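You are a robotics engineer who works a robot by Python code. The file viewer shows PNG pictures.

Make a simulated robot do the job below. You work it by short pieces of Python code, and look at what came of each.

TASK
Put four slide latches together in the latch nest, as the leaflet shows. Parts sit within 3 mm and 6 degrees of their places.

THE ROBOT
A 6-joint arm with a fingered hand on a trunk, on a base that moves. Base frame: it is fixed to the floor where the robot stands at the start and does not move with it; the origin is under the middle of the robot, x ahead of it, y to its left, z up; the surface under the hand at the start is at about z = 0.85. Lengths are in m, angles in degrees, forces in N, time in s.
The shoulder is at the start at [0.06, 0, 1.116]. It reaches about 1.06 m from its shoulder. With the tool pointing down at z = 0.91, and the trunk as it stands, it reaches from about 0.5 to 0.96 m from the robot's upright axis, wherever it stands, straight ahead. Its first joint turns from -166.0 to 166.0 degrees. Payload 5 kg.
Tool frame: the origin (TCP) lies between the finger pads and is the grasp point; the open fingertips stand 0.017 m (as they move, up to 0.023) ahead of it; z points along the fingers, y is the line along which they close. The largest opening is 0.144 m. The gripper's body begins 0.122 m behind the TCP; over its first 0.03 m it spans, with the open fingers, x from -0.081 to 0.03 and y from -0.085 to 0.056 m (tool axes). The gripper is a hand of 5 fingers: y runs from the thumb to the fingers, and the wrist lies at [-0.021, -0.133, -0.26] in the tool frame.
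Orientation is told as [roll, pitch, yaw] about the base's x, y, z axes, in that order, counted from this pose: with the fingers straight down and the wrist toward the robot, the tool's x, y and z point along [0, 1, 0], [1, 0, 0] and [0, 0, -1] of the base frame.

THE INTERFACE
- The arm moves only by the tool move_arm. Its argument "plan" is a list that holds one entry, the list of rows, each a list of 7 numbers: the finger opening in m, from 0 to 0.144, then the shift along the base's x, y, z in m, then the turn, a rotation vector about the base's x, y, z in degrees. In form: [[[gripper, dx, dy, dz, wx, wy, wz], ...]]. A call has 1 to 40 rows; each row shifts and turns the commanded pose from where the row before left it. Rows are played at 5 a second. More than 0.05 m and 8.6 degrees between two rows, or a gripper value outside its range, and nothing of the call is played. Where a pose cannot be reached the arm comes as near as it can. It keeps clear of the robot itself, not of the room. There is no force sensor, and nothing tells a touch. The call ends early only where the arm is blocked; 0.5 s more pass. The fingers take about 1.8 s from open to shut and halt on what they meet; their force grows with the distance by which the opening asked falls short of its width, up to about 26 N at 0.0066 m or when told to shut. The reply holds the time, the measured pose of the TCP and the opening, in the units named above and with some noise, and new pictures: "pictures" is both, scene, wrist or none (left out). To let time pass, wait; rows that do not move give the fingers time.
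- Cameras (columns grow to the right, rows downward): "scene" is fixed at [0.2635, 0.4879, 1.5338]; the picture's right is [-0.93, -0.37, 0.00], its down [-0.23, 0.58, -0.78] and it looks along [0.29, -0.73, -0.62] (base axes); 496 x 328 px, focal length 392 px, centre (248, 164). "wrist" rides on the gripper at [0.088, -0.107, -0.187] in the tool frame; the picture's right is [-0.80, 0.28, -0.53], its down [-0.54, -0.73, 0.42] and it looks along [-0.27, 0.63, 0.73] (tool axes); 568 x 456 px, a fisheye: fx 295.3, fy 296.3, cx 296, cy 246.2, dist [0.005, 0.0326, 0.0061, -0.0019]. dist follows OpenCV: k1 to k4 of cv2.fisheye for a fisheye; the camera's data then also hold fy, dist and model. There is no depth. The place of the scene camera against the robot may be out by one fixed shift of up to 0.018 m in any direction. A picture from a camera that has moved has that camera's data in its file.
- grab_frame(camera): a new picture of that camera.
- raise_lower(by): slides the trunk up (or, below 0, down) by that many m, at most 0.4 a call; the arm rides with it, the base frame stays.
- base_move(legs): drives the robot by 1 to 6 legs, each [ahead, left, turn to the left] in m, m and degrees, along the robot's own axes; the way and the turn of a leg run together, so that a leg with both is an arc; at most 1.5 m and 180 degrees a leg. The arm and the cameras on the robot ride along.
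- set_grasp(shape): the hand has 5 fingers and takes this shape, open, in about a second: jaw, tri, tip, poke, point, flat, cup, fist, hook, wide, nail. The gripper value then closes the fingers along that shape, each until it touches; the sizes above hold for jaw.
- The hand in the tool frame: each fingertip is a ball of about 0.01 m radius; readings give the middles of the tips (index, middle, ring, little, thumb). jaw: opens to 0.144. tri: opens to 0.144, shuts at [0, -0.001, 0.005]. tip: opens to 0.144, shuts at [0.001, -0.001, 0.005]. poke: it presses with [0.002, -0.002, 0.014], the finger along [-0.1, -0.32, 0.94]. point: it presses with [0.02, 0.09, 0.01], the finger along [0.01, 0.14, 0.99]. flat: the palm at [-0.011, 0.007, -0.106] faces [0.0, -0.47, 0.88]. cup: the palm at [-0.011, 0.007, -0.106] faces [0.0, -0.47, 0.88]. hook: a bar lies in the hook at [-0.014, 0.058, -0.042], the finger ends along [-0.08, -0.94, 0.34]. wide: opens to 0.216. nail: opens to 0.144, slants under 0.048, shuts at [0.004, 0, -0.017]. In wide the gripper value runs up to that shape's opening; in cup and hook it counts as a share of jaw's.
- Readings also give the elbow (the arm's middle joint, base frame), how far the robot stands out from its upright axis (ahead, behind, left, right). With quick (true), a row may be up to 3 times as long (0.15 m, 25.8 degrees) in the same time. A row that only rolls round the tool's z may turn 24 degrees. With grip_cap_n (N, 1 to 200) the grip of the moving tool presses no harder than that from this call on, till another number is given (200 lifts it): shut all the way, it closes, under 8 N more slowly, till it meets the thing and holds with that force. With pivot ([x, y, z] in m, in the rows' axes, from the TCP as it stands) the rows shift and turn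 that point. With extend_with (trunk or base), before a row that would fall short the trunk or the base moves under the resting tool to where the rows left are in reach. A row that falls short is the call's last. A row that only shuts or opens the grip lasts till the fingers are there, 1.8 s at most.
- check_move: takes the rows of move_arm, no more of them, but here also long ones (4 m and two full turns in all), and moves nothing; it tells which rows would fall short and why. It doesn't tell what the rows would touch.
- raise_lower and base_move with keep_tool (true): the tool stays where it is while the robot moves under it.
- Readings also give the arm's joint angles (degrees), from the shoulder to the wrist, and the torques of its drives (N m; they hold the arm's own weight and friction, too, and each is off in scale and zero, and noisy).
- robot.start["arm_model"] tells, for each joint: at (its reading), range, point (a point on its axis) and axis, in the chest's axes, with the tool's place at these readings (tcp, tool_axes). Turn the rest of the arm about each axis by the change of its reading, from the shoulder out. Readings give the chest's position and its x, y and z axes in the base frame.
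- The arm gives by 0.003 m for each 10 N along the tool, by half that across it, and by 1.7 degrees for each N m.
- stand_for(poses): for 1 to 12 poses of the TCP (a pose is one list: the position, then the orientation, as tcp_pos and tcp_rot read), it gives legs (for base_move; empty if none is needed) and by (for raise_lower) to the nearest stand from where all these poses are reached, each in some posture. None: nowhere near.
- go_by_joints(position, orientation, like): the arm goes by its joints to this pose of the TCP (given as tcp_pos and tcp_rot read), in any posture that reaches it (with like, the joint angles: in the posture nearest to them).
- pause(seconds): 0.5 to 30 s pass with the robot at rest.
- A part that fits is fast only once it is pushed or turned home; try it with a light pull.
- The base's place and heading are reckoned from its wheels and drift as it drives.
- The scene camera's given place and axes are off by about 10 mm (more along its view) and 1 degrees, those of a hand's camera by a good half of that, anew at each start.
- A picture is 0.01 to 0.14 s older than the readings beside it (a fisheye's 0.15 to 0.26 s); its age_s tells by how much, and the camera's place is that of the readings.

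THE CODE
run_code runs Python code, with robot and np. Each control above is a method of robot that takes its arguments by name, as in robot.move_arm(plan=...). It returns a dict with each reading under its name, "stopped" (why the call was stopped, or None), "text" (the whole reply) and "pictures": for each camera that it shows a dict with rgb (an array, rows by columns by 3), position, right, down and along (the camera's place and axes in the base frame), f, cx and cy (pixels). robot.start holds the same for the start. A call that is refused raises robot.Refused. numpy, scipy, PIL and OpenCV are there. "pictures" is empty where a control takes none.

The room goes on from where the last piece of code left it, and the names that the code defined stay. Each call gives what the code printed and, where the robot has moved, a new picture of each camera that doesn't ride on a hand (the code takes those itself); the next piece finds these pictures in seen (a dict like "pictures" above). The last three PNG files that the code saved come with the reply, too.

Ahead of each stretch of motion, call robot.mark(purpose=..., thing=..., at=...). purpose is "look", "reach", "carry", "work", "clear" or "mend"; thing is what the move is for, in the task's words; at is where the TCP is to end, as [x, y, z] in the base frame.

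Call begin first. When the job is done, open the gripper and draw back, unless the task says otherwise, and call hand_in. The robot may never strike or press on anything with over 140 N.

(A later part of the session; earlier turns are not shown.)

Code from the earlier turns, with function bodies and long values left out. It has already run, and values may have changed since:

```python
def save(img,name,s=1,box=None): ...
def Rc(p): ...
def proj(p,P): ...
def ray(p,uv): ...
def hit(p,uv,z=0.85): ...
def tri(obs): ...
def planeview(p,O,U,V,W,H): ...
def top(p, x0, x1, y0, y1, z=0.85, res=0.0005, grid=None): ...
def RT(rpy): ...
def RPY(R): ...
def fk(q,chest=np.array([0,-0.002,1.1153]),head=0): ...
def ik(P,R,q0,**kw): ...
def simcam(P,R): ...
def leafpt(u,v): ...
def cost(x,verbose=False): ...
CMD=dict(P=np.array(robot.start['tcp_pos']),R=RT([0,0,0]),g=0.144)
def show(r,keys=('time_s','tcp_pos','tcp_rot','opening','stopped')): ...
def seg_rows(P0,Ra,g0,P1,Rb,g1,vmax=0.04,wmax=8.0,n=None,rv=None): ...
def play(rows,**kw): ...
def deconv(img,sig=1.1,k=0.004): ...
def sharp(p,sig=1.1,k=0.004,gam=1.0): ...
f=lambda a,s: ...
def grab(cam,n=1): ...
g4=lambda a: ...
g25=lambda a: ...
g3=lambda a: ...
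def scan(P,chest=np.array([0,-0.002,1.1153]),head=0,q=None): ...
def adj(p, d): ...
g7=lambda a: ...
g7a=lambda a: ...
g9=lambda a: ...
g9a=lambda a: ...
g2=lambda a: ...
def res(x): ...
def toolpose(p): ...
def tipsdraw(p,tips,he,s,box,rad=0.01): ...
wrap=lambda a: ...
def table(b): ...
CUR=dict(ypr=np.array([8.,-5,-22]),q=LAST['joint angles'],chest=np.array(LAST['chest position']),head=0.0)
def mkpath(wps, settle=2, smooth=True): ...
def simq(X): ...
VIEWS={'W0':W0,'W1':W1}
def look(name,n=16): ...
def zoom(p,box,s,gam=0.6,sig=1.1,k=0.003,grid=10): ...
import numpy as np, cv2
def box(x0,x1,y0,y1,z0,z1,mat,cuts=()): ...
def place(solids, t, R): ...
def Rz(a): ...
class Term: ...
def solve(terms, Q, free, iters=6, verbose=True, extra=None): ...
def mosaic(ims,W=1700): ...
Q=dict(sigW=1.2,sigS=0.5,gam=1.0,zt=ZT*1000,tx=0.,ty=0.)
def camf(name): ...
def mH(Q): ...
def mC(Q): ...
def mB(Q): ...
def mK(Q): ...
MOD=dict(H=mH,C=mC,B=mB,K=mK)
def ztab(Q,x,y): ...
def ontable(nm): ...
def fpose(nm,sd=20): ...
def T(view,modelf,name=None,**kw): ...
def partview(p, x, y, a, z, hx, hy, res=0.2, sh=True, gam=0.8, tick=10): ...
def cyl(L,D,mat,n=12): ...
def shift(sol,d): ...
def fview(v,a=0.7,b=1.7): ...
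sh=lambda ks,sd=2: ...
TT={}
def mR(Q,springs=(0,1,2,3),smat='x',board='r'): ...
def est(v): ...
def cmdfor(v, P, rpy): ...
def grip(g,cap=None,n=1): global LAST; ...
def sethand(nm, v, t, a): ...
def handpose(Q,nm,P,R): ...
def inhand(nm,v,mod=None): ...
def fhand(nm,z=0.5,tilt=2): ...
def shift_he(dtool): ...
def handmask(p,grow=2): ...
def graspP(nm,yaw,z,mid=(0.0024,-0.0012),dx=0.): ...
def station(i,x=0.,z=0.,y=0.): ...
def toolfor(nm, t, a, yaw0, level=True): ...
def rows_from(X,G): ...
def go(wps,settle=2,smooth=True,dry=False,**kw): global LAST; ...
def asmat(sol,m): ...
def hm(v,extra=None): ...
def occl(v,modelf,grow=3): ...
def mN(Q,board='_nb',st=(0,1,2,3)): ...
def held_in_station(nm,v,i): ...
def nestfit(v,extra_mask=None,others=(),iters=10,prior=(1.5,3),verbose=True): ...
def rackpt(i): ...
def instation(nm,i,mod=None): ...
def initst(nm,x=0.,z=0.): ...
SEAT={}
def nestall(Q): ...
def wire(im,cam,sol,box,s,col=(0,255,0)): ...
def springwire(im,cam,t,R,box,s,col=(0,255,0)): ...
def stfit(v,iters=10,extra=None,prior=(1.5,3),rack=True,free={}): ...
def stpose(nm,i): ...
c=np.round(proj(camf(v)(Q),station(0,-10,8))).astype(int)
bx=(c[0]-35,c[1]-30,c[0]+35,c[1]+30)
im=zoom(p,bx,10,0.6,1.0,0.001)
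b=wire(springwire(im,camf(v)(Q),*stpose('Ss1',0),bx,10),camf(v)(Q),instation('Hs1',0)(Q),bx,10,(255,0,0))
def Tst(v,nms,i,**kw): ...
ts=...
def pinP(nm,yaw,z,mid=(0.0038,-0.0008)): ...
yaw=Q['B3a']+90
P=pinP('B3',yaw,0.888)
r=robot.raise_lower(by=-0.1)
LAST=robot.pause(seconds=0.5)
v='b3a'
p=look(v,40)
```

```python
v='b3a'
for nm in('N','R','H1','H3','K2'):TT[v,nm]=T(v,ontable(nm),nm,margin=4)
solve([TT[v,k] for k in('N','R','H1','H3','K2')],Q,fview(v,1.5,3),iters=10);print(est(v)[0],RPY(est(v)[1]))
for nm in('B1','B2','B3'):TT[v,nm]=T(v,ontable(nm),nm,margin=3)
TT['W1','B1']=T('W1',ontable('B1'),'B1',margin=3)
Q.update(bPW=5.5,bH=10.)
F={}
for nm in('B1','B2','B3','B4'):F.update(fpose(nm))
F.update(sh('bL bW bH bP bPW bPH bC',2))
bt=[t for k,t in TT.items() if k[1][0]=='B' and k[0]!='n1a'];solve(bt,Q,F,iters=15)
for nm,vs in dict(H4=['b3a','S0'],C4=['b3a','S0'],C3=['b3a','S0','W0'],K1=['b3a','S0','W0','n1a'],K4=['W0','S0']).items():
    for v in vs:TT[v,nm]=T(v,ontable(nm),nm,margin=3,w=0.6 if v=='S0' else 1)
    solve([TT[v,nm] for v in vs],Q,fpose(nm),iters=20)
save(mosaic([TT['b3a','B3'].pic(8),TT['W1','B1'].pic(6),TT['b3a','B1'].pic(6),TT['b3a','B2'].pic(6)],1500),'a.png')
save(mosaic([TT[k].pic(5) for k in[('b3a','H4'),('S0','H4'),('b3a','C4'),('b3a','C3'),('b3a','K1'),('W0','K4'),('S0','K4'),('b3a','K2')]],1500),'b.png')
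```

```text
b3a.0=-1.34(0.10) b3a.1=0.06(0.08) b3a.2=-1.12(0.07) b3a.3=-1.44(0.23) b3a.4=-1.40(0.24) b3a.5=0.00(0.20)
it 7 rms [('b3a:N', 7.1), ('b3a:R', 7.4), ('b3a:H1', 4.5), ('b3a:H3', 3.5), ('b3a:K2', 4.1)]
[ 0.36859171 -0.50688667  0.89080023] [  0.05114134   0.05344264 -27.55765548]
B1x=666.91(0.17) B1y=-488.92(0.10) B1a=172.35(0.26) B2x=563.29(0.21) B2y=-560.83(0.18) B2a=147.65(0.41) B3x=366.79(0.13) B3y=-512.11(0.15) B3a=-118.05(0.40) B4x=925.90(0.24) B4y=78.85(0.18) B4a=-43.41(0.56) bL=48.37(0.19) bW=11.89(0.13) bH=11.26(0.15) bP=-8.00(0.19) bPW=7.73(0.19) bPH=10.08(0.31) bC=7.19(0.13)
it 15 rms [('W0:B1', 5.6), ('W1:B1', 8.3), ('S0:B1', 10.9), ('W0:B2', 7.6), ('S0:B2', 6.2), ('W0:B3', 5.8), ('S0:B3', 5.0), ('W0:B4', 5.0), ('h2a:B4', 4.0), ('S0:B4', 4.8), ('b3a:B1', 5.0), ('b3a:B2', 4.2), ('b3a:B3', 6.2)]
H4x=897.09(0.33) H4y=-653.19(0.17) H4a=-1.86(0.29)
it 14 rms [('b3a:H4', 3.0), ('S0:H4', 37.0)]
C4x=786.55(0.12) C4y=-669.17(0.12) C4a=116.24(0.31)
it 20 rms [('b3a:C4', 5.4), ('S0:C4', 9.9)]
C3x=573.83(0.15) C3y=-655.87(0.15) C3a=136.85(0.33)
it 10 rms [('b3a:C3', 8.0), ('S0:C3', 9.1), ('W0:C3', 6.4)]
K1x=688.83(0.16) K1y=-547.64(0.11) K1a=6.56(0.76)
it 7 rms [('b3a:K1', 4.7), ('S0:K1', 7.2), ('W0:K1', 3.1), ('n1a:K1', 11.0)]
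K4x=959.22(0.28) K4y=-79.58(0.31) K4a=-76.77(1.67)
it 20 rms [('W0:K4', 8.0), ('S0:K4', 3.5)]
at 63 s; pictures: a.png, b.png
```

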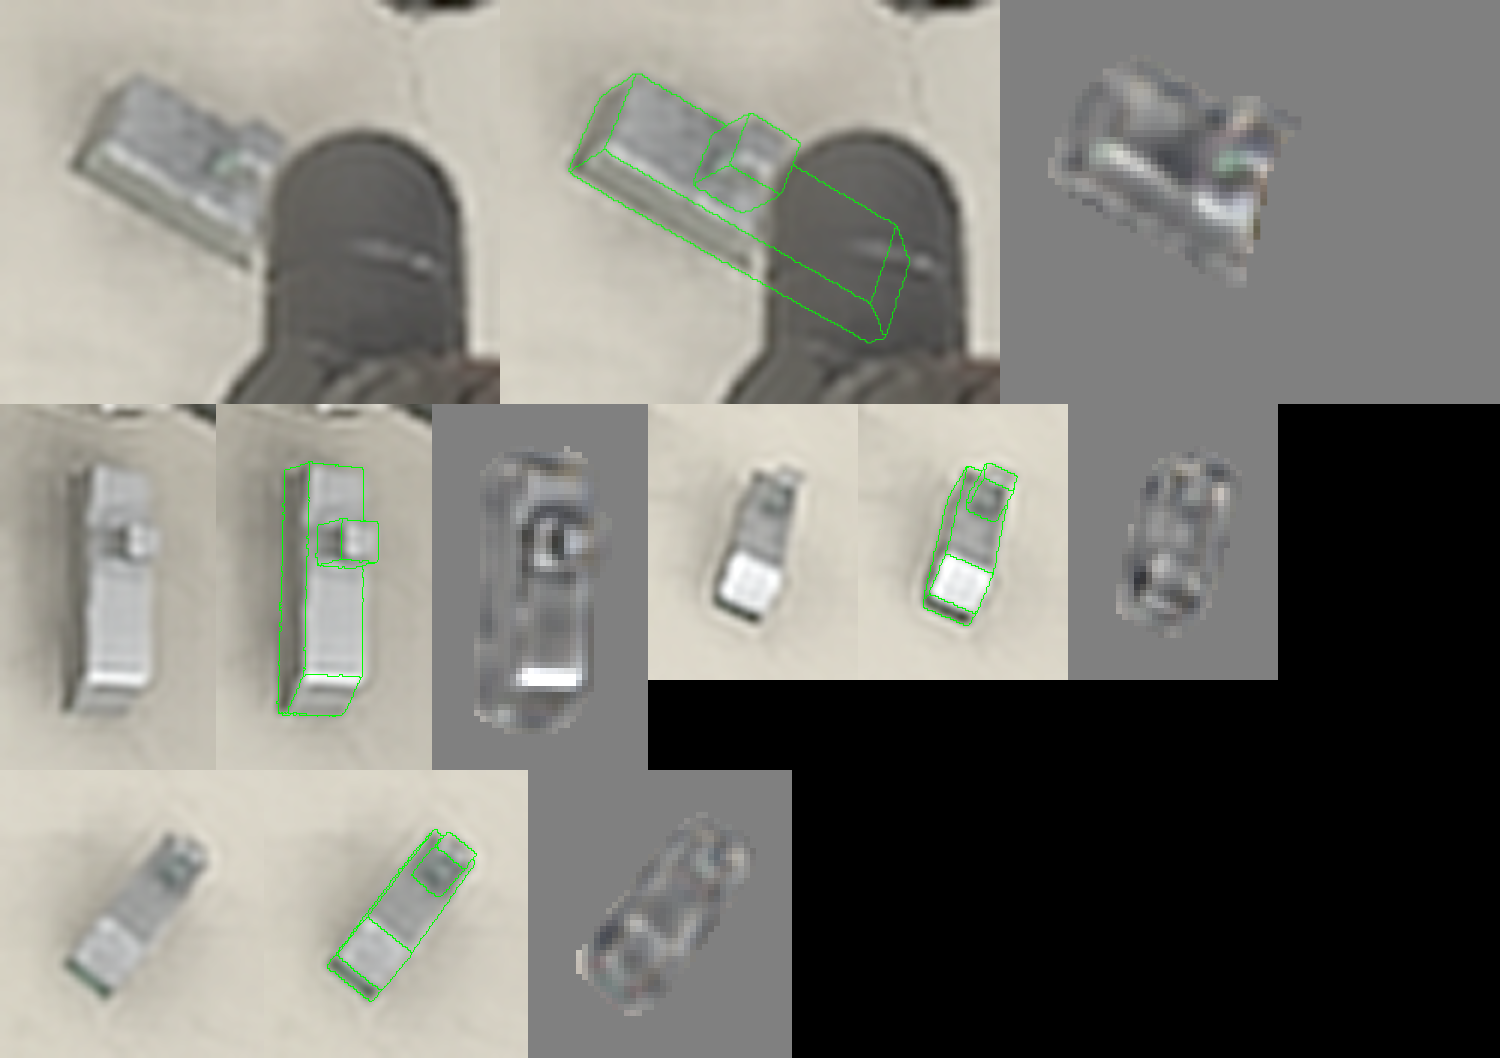

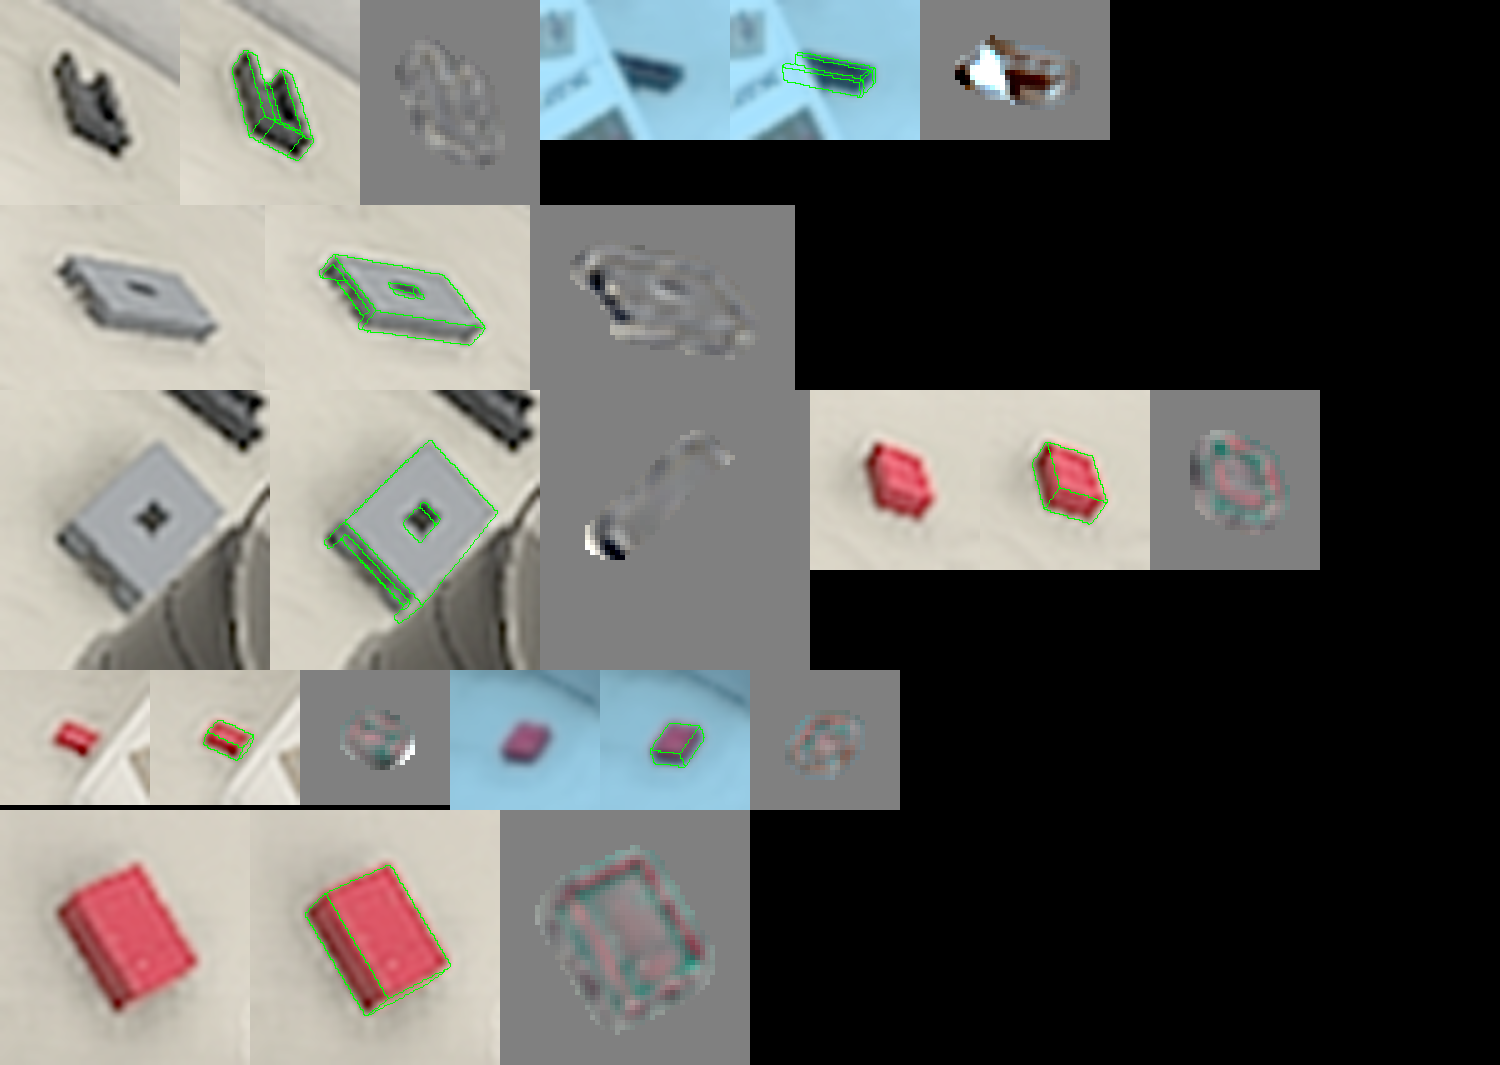

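```python
Q.update(bPW=6.,bH=10.6,bPH=10.3)
solve([TT['b3a','B3'],TT['W0','B3']],Q,fpose('B3'),iters=8)
yaw=Q['B3a']+90;P,rp=cmdfor('b3a',pinP('B3',yaw,0.8573,(0.004,-0.0012)),[0,0,yaw]);print(P,rp)
go([(P+[0,0,0.012],rp,None,0.01),(P,rp,None,0.005)],settle=3)
v='b3b';p=look(v,24);camf(v)
ts=[T(v,ontable(nm),nm,margin=4) for nm in('N','H1','K2','B2')];solve(ts,Q,fview(v,1.5,3),iters=10);print(est(v)[0],RPY(est(v)[1]))
t=T(v,ontable('B3'),'B3',margin=3);t.lin(Q,[],{},False);save(mosaic([t.pic(7)],1500),'a.png')
sethand('B3',v,[Q['B3x'],Q['B3y'],Q['zt']],Q['B3a']);print({k:round(Q['B3h'+k],2) for k in 'xyzrpa'})
```

```text
B3x=366.91(0.13) B3y=-512.06(0.14) B3a=-118.01(0.43)
it 3 rms [('b3a:B3', 6.3), ('W0:B3', 6.1)]
[ 0.37051167 -0.51165704  0.85449977] [ -0.05114134  -0.05344264 -28.06806521]
t 65.0 cmd [ 0.3705 -0.5117  0.8545] tcp [0.3715, -0.5121, 0.8536] [0.2, 0.2, -28.1] open 0.0181 tips [0.0037, 0.0198, -0.0154] [0.0023, -0.0192, -0.0176] tq [-1.12, -27.49, -0.06, -18.4, 1.44, 0.47, -0.55] None
b3b tool by camera [ 0.3706 -0.5099  0.8549] [  0.17   0.2  -28.06]
b3b.0=0.32(0.13) b3b.1=0.63(0.10) b3b.2=-2.31(0.09) b3b.3=-2.89(0.28) b3b.4=-0.67(0.40) b3b.5=-0.70(0.24)
it 10 rms [('b3b:N', 7.0), ('b3b:H1', 3.5), ('b3b:K2', 3.6), ('b3b:B2', 4.3)]
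[ 0.36964608 -0.50912436  0.85671564] [  0.21010778   0.03653536 -28.01975357]
{'x': -1.04, 'y': -3.9, 'z': -6.7, 'r': 0.04, 'p': -0.21, 'a': -89.99}
at 65 s; pictures: scene, a.png
```

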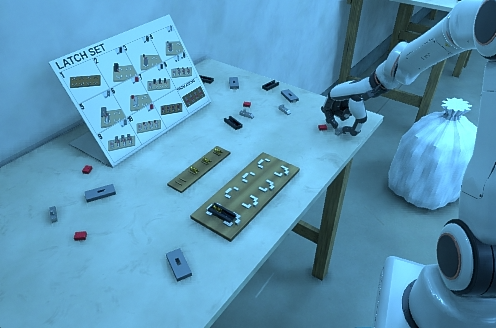

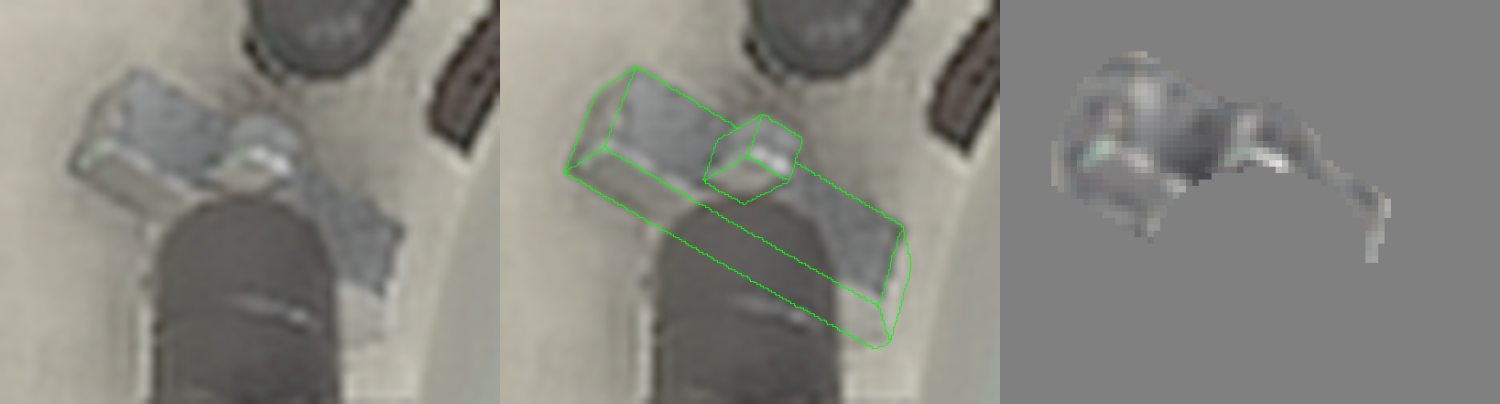

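```python
r=play([[CMD['g'],0,0,0.0007,0,0,0],[0.0,0,0,0,0,0,0]],grip_cap_n=10);LAST=r;print(r['tcp_pos'],r['opening'],r['fingertips'][0],r['fingertips'][4],r['joint torques'])
robot.mark(purpose='carry',thing='bolt',at=[0.543,-0.055,0.869])
go([(CMD['P']+[0,0,0.016],CUR['ypr'],None,0.008),(CMD['P']+[0,0,0.03],CUR['ypr'],None,0.012)],settle=2)
v='b3c';p=look(v,40);camf(v)
Q['B3hz']-=0.7
t=T(v,inhand('B3',v),'B3',margin=3);t.lin(Q,[],{},False);a=t.pic(7)
save(mosaic([a,zoom(p,(255,265,335,335),12,0.8,1.0,0.001)],1500),'a.png')
```

```text
[0.3708, -0.5111, 0.855] 0.0038 [0.0055, 0.0102, -0.0148] [0.0036, -0.0156, -0.018] [-1.39, -28.58, -0.89, -18.64, 1.46, 0.41, -0.56]
t 68.4 cmd [ 0.3705 -0.5117  0.8852] tcp [0.3696, -0.5098, 0.8846] [0.2, 0.1, -28.1] open 0.0038 tips [0.0055, 0.0102, -0.0148] [0.0036, -0.0156, -0.018] tq [-0.85, -27.25, -0.53, -19.04, 1.51, 0.34, -0.29] None
b3c tool by camera [ 0.3694 -0.5108  0.8858] [  0.09   0.16 -28.15]
at 68 s; pictures: scene, a.png
```

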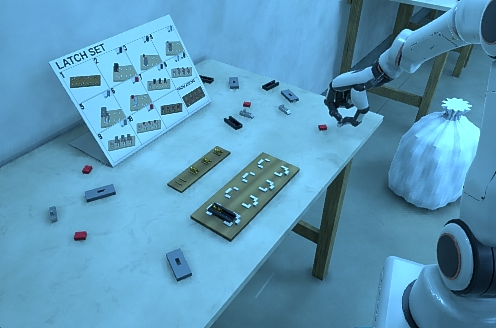

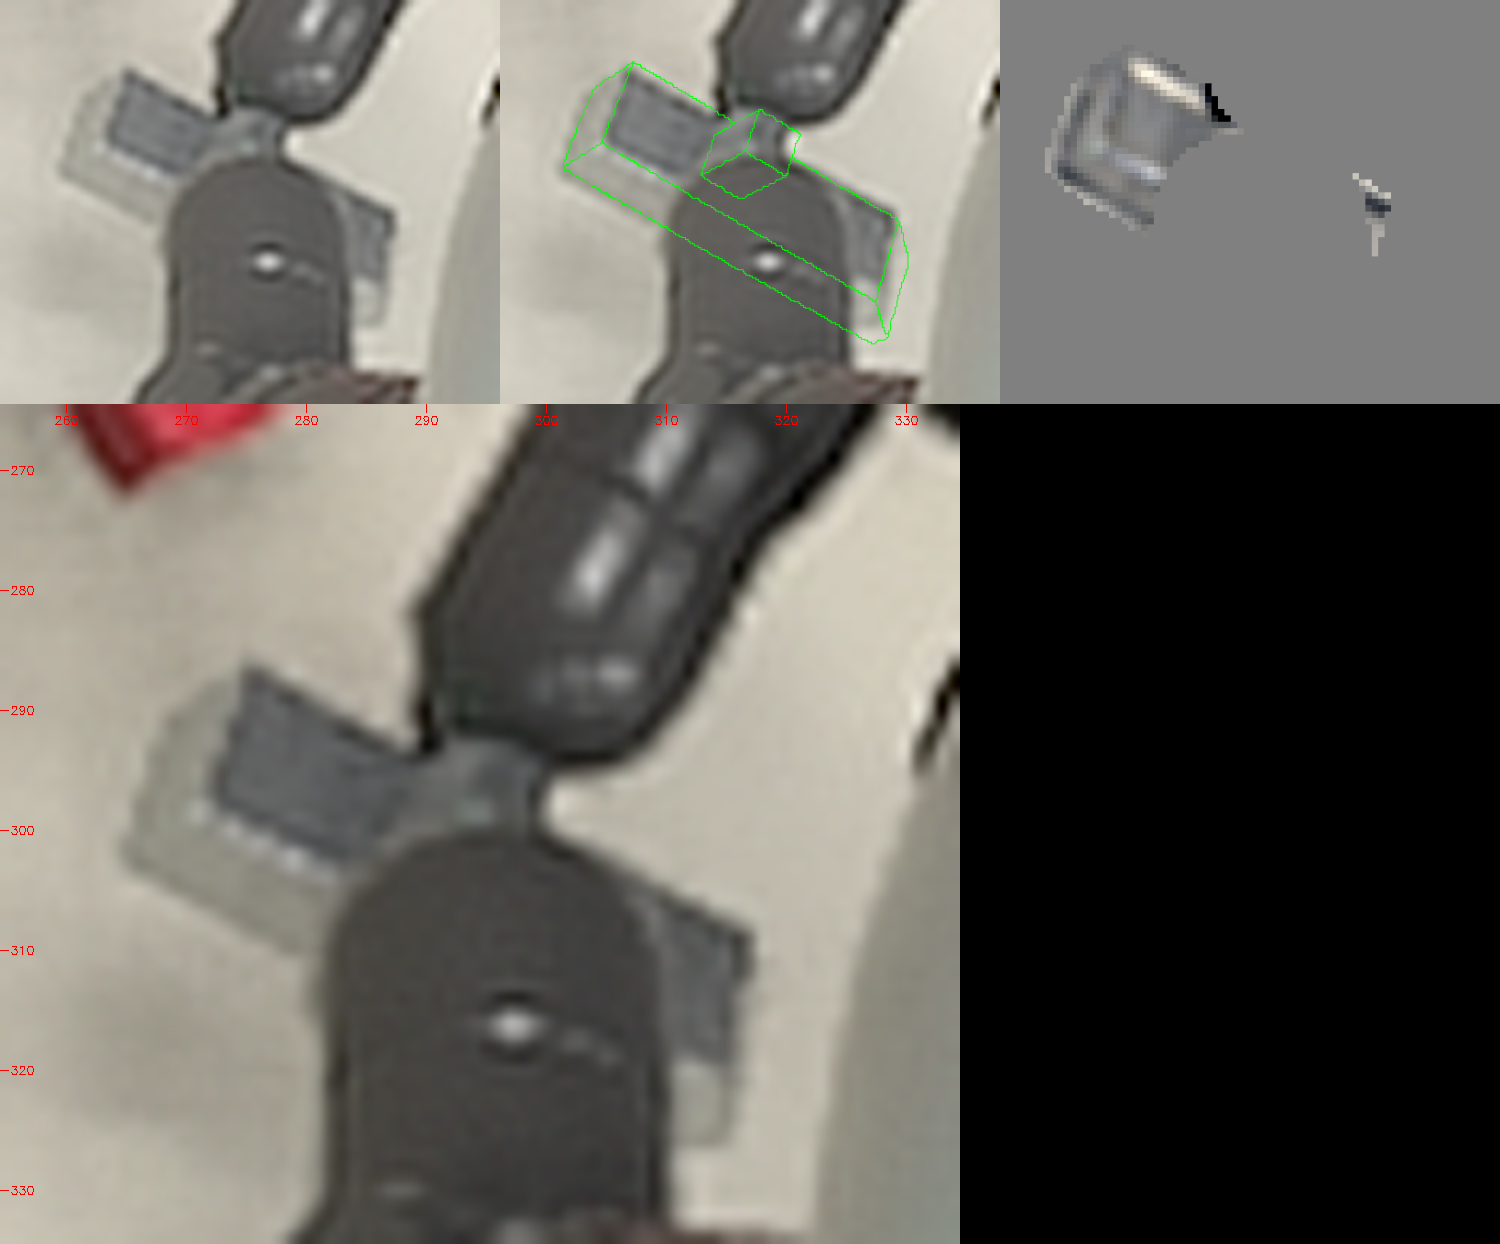

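```python
def handmask(p,grow=2):
    m=np.zeros((456,568),np.uint8);rd=p.get('read',robot.start);P,R=toolpose(p);c=adj(p,np.array([Q['he%d'%i] for i in range(6)])*1e-3)
    nail=rd['shape']=='nail' and rd['fingertips'][4][2]<-0.005
    body=[(568,250),(480,205),(420,168),(392,160),(375,165),(366,178),(345,235),(330,262),(322,292),(327,300),(323,325),(322,338),(305,372),(320,384),(338,389),(352,385),(436,320),(470,388),(500,417),(533,428),(535,456),(568,456)]
    if not nail: body[9:12]=[(322,300),(314,325),(311,338)]
    elif rd['opening']>0.015: body[9:12]=[(324,300),(319,325),(317,338)]
    cv2.fillPoly(m,[np.array(body,np.int32)],1)
    def chain(pts):
        for (a,ra),(b,rb) in zip(pts[:-1],pts[1:]):
            for t in np.linspace(0,1,14):cv2.circle(m,tuple(np.round((np.array(a)+(np.array(b)-np.array(a))*t)*8).astype(int).tolist()),int(8*(ra+(rb-ra)*t)),1,-1,shift=3)
    ui,ut=[proj(c,P+R@np.array(rd['fingertips'][j])) for j in(0,4)]
    if nail:
        chain([(ui+[-0.5,-1],12),(ui+[12,-24],13),(ui+[32,-60],17),((372,185),22)]);chain([(ut+[-1,0],14.5),(ut+[-1,22],15),(ut+[-3,46],21),((330,385),30)])
    else:
        chain([(ui,12),(ui+[16,-26],14),((372,205),24)]);chain([(ut,14),(ut+[6,10],15),(ut+[25,10],24),((322,345),30)])
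    if rd['shape']=='jaw': cv2.fillPoly(m,[np.array([(295,225),(335,185),(375,165),(400,260),(340,265),(315,250)],np.int32)],1)
    m=cv2.dilate(m,cv2.getStructuringElement(cv2.MORPH_ELLIPSE,(2*grow+1,)*2));v,u=np.mgrid[:456,:568]
    return (m>0)|(np.hypot(u-296,v-246)>335)
def mB(Q):
    L,W,H,P,w,h,C=[Q[k] for k in('bL','bW','bH','bP','bPW','bPH','bC')];r=w/2
    return [box(-L/2,L/2,-W/2,W/2,0,H,'b',[((.7071,0,.7071),(L/2+H-C)*.7071)]),box(P-r,P+r,-r,r,H,H+h,'bp',[((a*.7071,b*.7071,0),r*1.1+a*.7071*P) for a in(1,-1) for b in(1,-1)])]
MOD['B']=mB
for v in('b3a','b3b'):TT[v,'B3']=T(v,ontable('B3'),'B3',margin=3)
th=T('b3c',inhand('B3','b3c'),'B3h',margin=3)
F={**fpose('B1'),**fpose('B3'),**fpose('B2'),**sh('bL bW bH bP bPH bC',1),**fhand('B3',0.7,2)}
solve([th,TT['b3a','B3'],TT['b3b','B3'],TT['W1','B1'],TT['b3a','B1'],TT['b3a','B2'],TT['W0','B3']],Q,F,iters=15)
save(mosaic([th.pic(7),TT['b3b','B3'].pic(7),TT['W1','B1'].pic(7)],1500),'a.png')
```

```text
B1x=666.21(0.18) B1y=-488.51(0.12) B1a=172.39(0.27) B3x=366.81(0.12) B3y=-511.68(0.13) B3a=-117.54(0.35) B2x=562.70(0.25) B2y=-560.53(0.21) B2a=147.72(0.48) bL=48.27(0.19) bW=11.29(0.10) bH=11.39(0.16) bP=-8.64(0.19) bPH=9.85(0.31) bC=6.56(0.15) B3hx=-1.52(0.32) B3hy=-2.94(0.25) B3hz=-7.19(0.46) B3ha=-86.52(0.41) B3hr=-2.65(1.03) B3hp=0.52(0.59)
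it 15 rms [('b3c:B3h', 6.4), ('b3a:B3', 6.5), ('b3b:B3', 5.1), ('W1:B1', 7.5), ('b3a:B1', 5.7), ('b3a:B2', 4.9), ('W0:B3', 5.9)]
at 68 s; pictures: a.png
```

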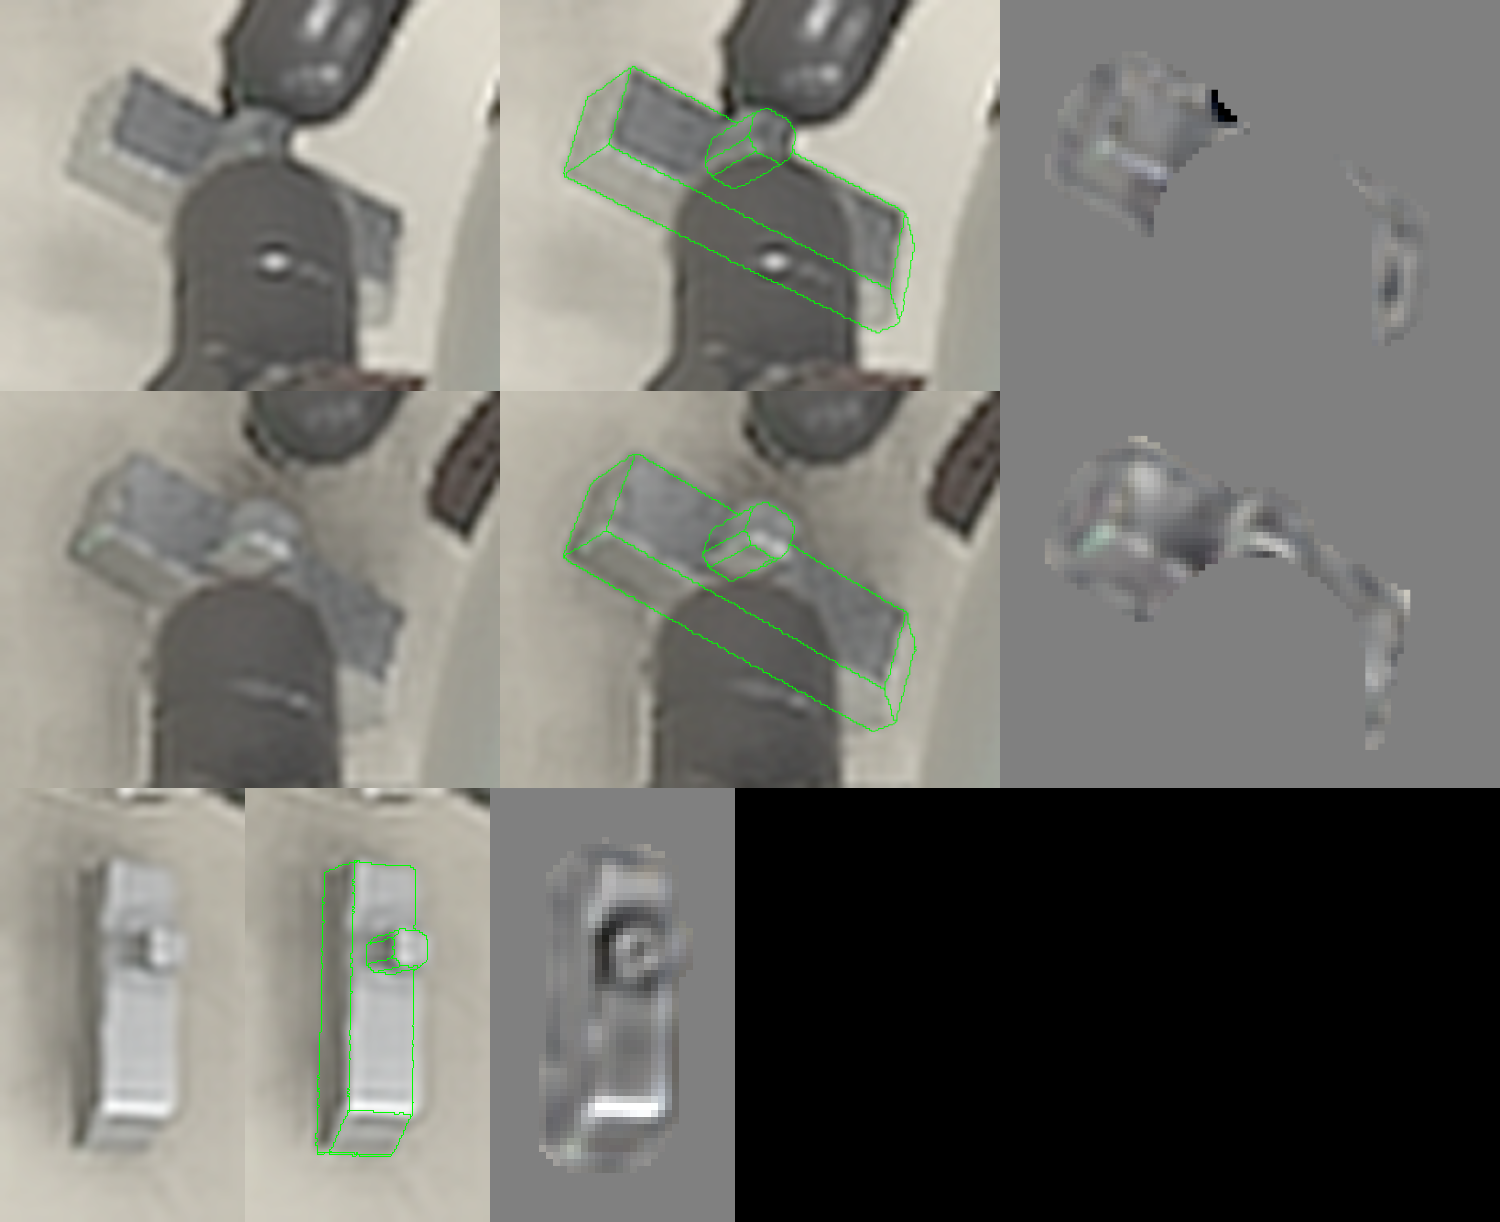

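```python
OFF=np.array([0.0002,-0.0023,-0.002])   # command minus seen pose near the nest
P,rp=toolfor('B3',station(0,x=21,z=19),Q['Na'],-104,False);P+=OFF;print(P,rp)
go([((0.40,-0.45,0.915),(0,0,-38),None,0.03),(P+[-0.005,-0.03,0.025],rp,None,0.04),(P,rp,None,0.012)],settle=3)
v='b3d';p=look(v,40);camf(v)
SEAT['Ss1']=0
ts=stfit(v,extra=occl(v,inhand('B3',v)));held_in_station('B3',v,0)
th=T(v,inhand('B3',v),'B3h',margin=2,bgstep=4);th.lin(Q,[],{},False)
t=Tst(v,['Hs1','Ss1'],0,extra=occl(v,inhand('B3',v),2));t.lin(Q,[],{},False)
save(mosaic([th.pic(7),t.pic(5)],1500),'a.png');save(zoom(p,(230,260,335,345),10,0.7,1.0,0.001),'b.png')
```

```text
[ 0.53811943 -0.05620529  0.88520848] [   0.            0.         -107.86025807]
t 74.9 cmd [ 0.5381 -0.0562  0.8852] tcp [0.5364, -0.055, 0.8855] [0.2, 0.0, -108.1] open 0.0031 tips [0.0055, 0.0102, -0.0148] [0.0042, -0.0155, -0.0172] tq [-1.15, -25.19, -0.33, -16.05, -1.72, 0.94, -0.53] None
b3d tool by camera [ 0.5379 -0.0542  0.8861] [   0.18    0.22 -107.98]
b3d.0=-0.64(0.07) b3d.1=1.39(0.06) b3d.2=-0.23(0.05) b3d.3=-3.68(0.21) b3d.4=-5.69(0.24) b3d.5=-0.59(0.19)
it 10 rms [('b3d:N', 6.0), ('b3d:R', 6.0)]
est [ 0.5373 -0.0537  0.8863] [ 2.0000e-02 -1.4000e-01 -1.0803e+02]
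part in station 1 xyz [21.67  0.   18.05] rpy [-2.51  0.54 -0.17]
at 75 s; pictures: scene, a.png, b.png
```

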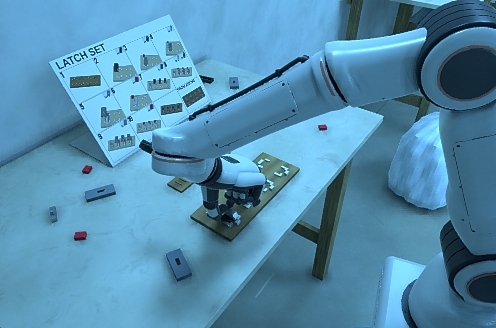

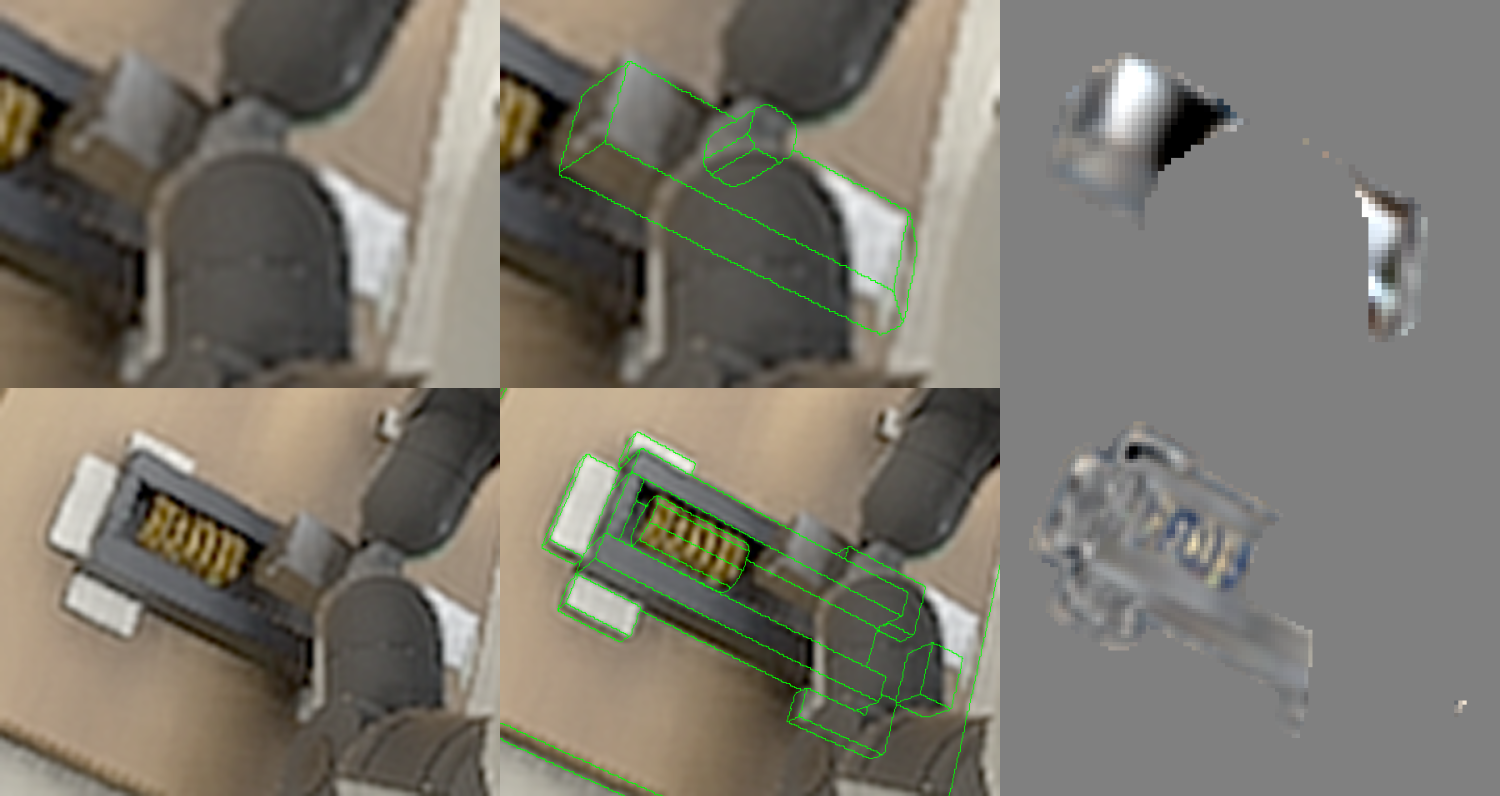

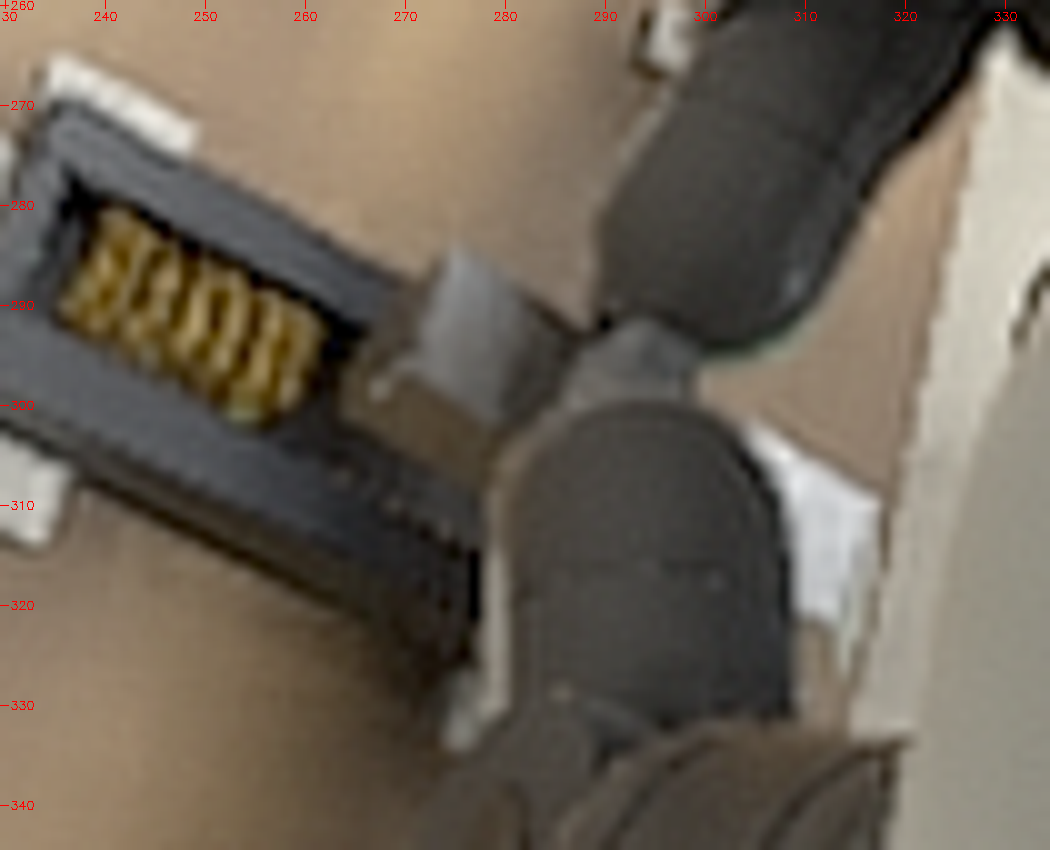

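```python
def bcorn(Q):
    L,W,H,C=Q['bL'],Q['bW'],Q['bH'],Q['bC']
    return dict(trf=(-L/2,W/2,H),trn=(-L/2,-W/2,H),brn=(-L/2,-W/2,0),brf=(-L/2,W/2,0),tff=(L/2-C,W/2,H),tfn=(L/2-C,-W/2,H),pin=(Q['bP'],0,H+Q['bPH']))
def ptres(nm,v,pts,corn,sd=0.5):
    def f(Q):
        P,R=toolpose(adj(VIEWS[v],np.array([Q[v+'.%d'%i] for i in range(6)])*1e-3));t,Rp=handpose(Q,nm,P,R);c=corn(Q);cam=camf(v)(Q)
        return np.concatenate([(proj(cam,t+Rp@np.array(c[k])*1e-3)-uv)/sd for k,uv in pts.items()])
    return f
print({k:np.round(proj(camf('b3d')(Q),handpose(Q,'B3',*est('b3d'))[0]+handpose(Q,'B3',*est('b3d'))[1]@np.array(x)*1e-3),1) for k,x in bcorn(Q).items()})
q=dict(Q);f0=ptres('B3','b3c',dict(trf=(275,285.5),trn=(271,298),brn=(264.3,302.3),tff=(317.3,308.7),tfn=(314.5,320.3)),bcorn);solve([],q,fhand('B3',0.5,2),extra=f0);print(f0(q).round(1))
f1=ptres('B3','b3d',dict(trf=(275.2,284.0),trn=(270.6,296.2),brn=(263.3,300),tff=(317.5,309.5),tfn=(313.8,322)),bcorn);solve([],Q,fhand('B3',0.5,2),extra=f1);print(f1(Q).round(1))
ts=[Tst('s1f',['Hs1','Ss1'],0),Tst('b3d',['Hs1','Ss1'],0,extra=occl('b3d',inhand('B3','b3d'),3))]
q=dict(Q);solve(ts,q,{'Ss1x':(.3,None,3),'Ss1y':(.3,0,.7),'Ss1z':(.3,3,2),**sh('hC hB hH',1),**fpose('Hs1',1)},iters=10)
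held_in_station('B3','b3d',0)
```

```text
{'trf': array([275. , 285.7]), 'trn': array([271.3, 298. ]), 'brn': array([264.2, 302.7]), 'brf': array([267.9, 290.7]), 'tff': array([317.5, 308.5]), 'tfn': array([315.2, 320.6]), 'pin': array([296.9, 296.5])}
B3hx=-1.44(0.45) B3hy=-2.66(0.37) B3hz=-7.29(0.49) B3ha=-86.63(0.71) B3hr=-2.08(1.54) B3hp=0.95(1.04)
it 2 rms []
[-0.1 -0.1  0.3 -0.3 -0.6  0.1 -0.1 -0.4  0.6  0.6]
B3hx=-1.52(0.45) B3hy=-2.31(0.38) B3hz=-7.07(0.49) B3ha=-90.43(0.76) B3hr=-1.07(1.56) B3hp=0.12(1.10)
it 3 rms []
[ 0.1  0.  -0.2 -0.5  0.7  0.7 -0.7  0.6 -0.1 -0.7]
Ss1x=-15.36(0.32) Ss1y=1.04(0.44) Ss1z=4.13(0.92) hC=13.46(0.30) hB=3.20(0.23) hH=12.57(0.28) Hs1x=-0.82(0.09) Hs1y=0.38(0.15) Hs1a=0.14(0.29)
it 10 rms [('s1f:st', 4.2), ('b3d:st', 4.1)]
part in station 1 xyz [21.03  0.04 18.17] rpy [-0.93  0.15 -4.08]
at 75 s; pictures: none, as the robot has not moved
```

```python
for k in('Ss1x','Ss1y','Ss1z'):Q[k]=q[k]
Q.update(hC=13.7,hH=12.1,Hs1x=-0.4,Hs1y=0.35,Hs1a=-0.1)
P,rp=toolfor('B3',station(0,x=20.8,y=0.3,z=13.8),Q['Na'],-104,False);P,rp=cmdfor('b3d',P,rp)
go([(P,rp,None,0.004)],settle=3)
v='b3e';p=look(v,40);camf(v)
ts=stfit(v,extra=occl(v,inhand('B3',v)));held_in_station('B3',v,0)
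def cornpic(nm,v,bx=(250,270,330,335),s=12,gam=0.7,corn=None,others=()):
    im=zoom(VIEWS[v],bx,s,gam,1.0,0.001);b=im.copy();cam=camf(v)(Q);t,R=handpose(Q,nm,*est(v))
    for o in others:b=wire(b,cam,o(Q),bx,s,(255,0,0))
    if corn:
        for k,x in corn(Q).items():
            uv=proj(cam,t+R@np.array(x)*1e-3);cv2.circle(b,tuple(np.round((uv-bx[:2]+.5)*s-.5).astype(int).tolist()),3,(0,255,0),-1);print(k,np.round(uv,1),end=' ')
        print()
    else:b=wire(b,cam,inhand(nm,v)(Q),bx,s)
    return b
save(cornpic('B3',v,corn=bcorn,s=14),'a.png')
```

```text
t 76.3 cmd [ 0.5384 -0.0564  0.8808] tcp [0.5364, -0.0559, 0.8799] [-0.1, -0.2, -104.0] open 0.0031 tips [0.0055, 0.0102, -0.0148] [0.0042, -0.0155, -0.0172] tq [-1.06, -24.56, -0.4, -16.81, -1.8, 0.86, -0.45] None
b3e tool by camera [ 0.5373 -0.0547  0.8815] [-1.2000e-01 -3.0000e-02 -1.0398e+02]
b3e.0=-0.09(0.07) b3e.1=-0.12(0.06) b3e.2=-0.14(0.05) b3e.3=-2.88(0.19) b3e.4=-4.69(0.22) b3e.5=0.12(0.17)
it 8 rms [('b3e:N', 5.2), ('b3e:R', 6.1)]
est [ 0.5367 -0.0554  0.8824] [  -0.27   -0.3  -104.  ]
part in station 1 xyz [21.31  1.97 14.3 ] rpy [-0.77 -0.15 -0.04]
trf [275.3 284. ] trn [270.5 295.9] brn [263.7 300.4] brf [268.4 288.8] tff [317.2 309.8] tfn [313.8 321.6] pin [296.2 296. ]
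at 76 s; pictures: scene, a.png
```

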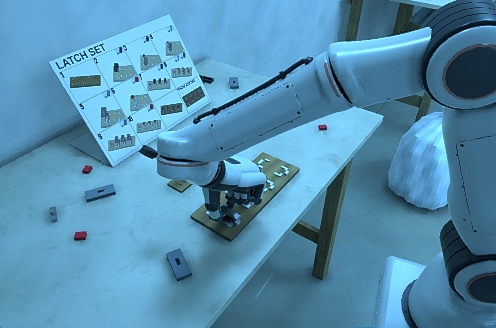

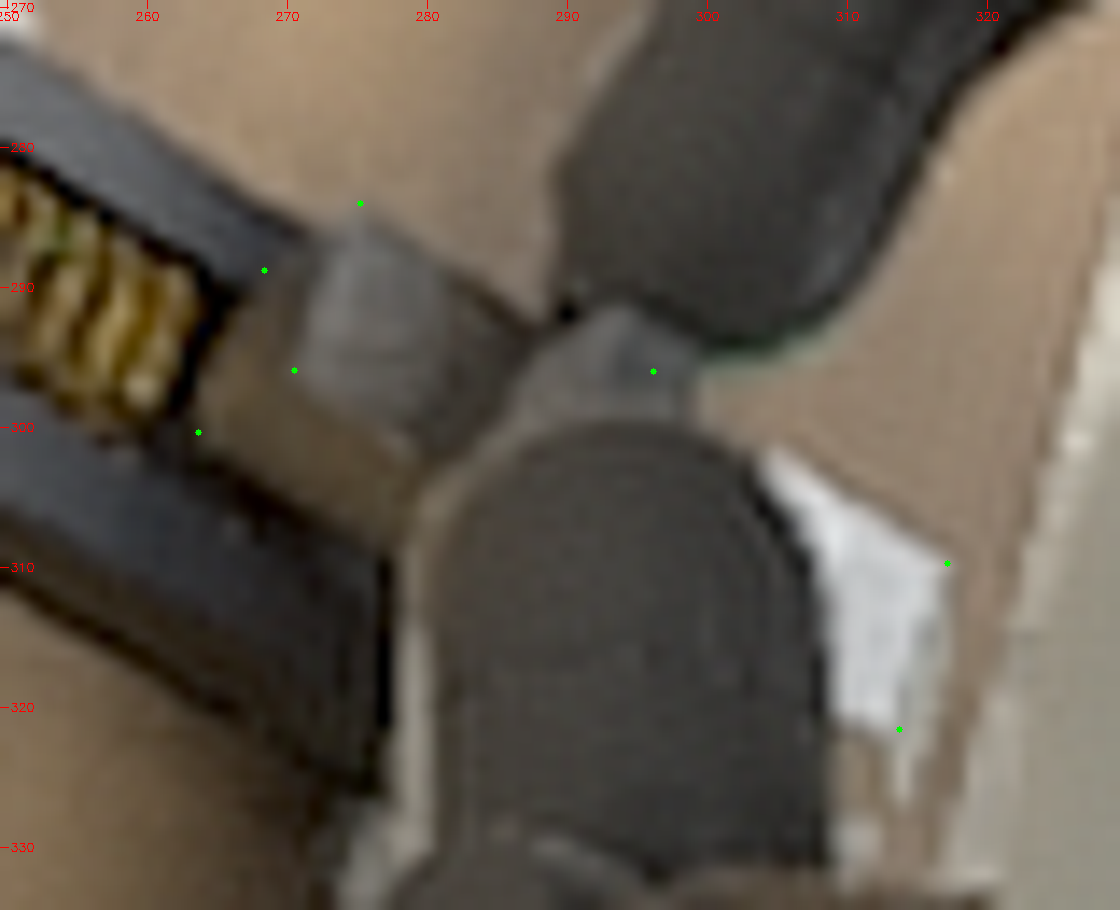

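```python
def rim(nm,i):
    def f(Q):
        L,W,H,C,B=[Q[k] for k in('hL','hW','hH','hC','hB')]
        return instation(nm,i,lambda Q:[box(-L/2,L/2,-W/2,W/2,H,H,'a'),box(-L/2+B,L/2,-C/2,C/2,H,H,'a')])(Q)
    return f
a=cornpic('B3','b3e',(230,265,325,335),12,0.45,bcorn,[rim('Hs1',0)]);save(a,'a.png')
```

```text
trf [275.3 284. ] trn [270.5 295.9] brn [263.7 300.4] brf [268.4 288.8] tff [317.2 309.8] tfn [313.8 321.6] pin [296.2 296. ]
at 76 s; pictures: a.png
```

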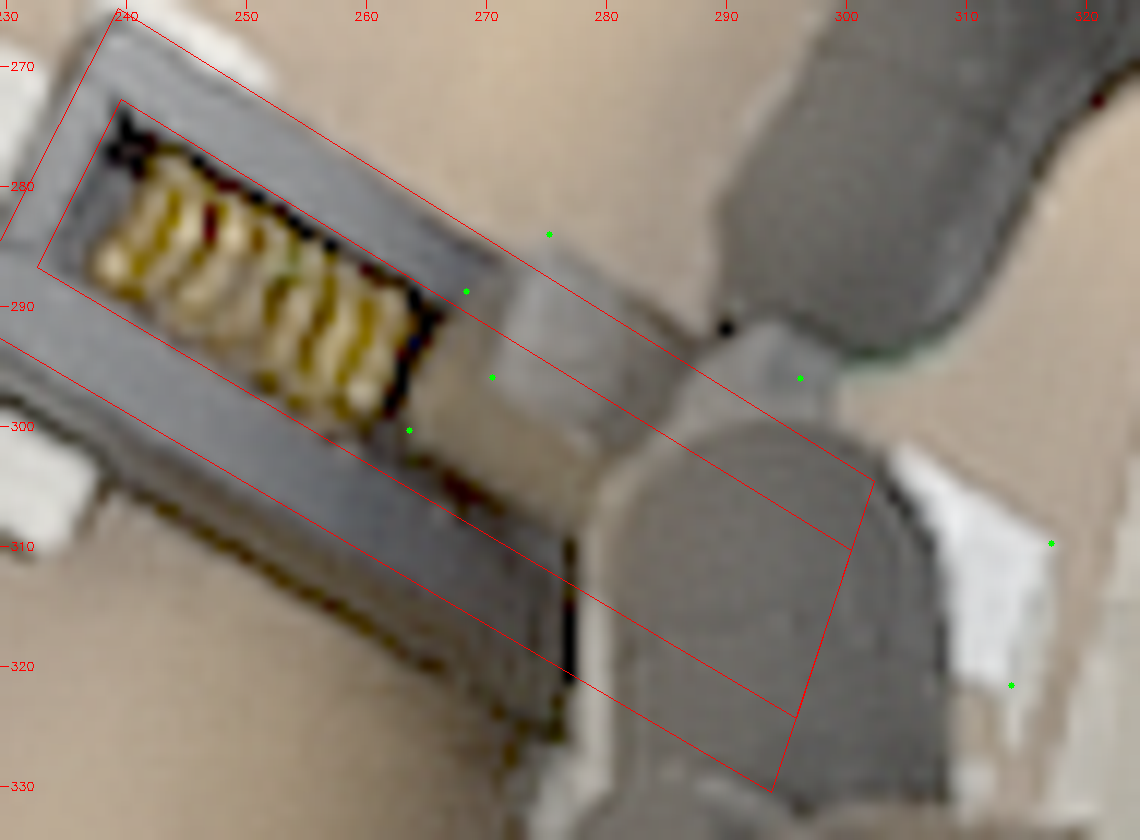

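```python
def nudge(dx=0,dy=0,dz=0,da=0): # in the nest's axes, mm and degrees
    return CMD['P']+Rz(Q['Na'])@np.array([dx,dy,dz])*1e-3,CUR['ypr']+[0,0,da]
P1,rp=nudge(-0.3,-1.3,-0.8);P2,_=nudge(-0.3,-1.3,-3.2)
go([(P1,rp,None,0.003),(P2,rp,None,0.003)],settle=3,smooth=False)
v='b3f';p=look(v,30);camf(v)
ts=stfit(v,extra=occl(v,inhand('B3',v)));held_in_station('B3',v,0)
a=cornpic('B3',v,(230,265,325,335),12,0.45,bcorn,[rim('Hs1',0)]);save(a,'a.png')
```

```text
t 77.4 cmd [ 0.539  -0.0552  0.8776] tcp [0.5388, -0.0549, 0.8774] [-0.1, -0.2, -104.0] open 0.0031 tips [0.0055, 0.0102, -0.0148] [0.0042, -0.0155, -0.0172] tq [-0.8, -25.87, -0.41, -15.81, -1.65, 0.87, -0.43] None
b3f tool by camera [ 0.5366 -0.0558  0.8778] [  -0.21   -0.15 -104.01]
b3f.0=-0.88(0.06) b3f.1=1.08(0.06) b3f.2=-2.19(0.05) b3f.3=-2.87(0.19) b3f.4=-1.58(0.20) b3f.5=-1.18(0.17)
it 7 rms [('b3f:N', 5.0), ('b3f:R', 5.9)]
est [ 0.5378 -0.0543  0.8788] [  -0.18   -0.35 -104.01]
part in station 1 xyz [20.49  0.63 10.71] rpy [-0.72 -0.06 -0.06]
trf [275.3 284. ] trn [270.5 295.9] brn [263.7 300.4] brf [268.4 288.8] tff [317.2 309.8] tfn [313.8 321.6] pin [296.2 296. ]
at 77 s; pictures: scene, a.png
```

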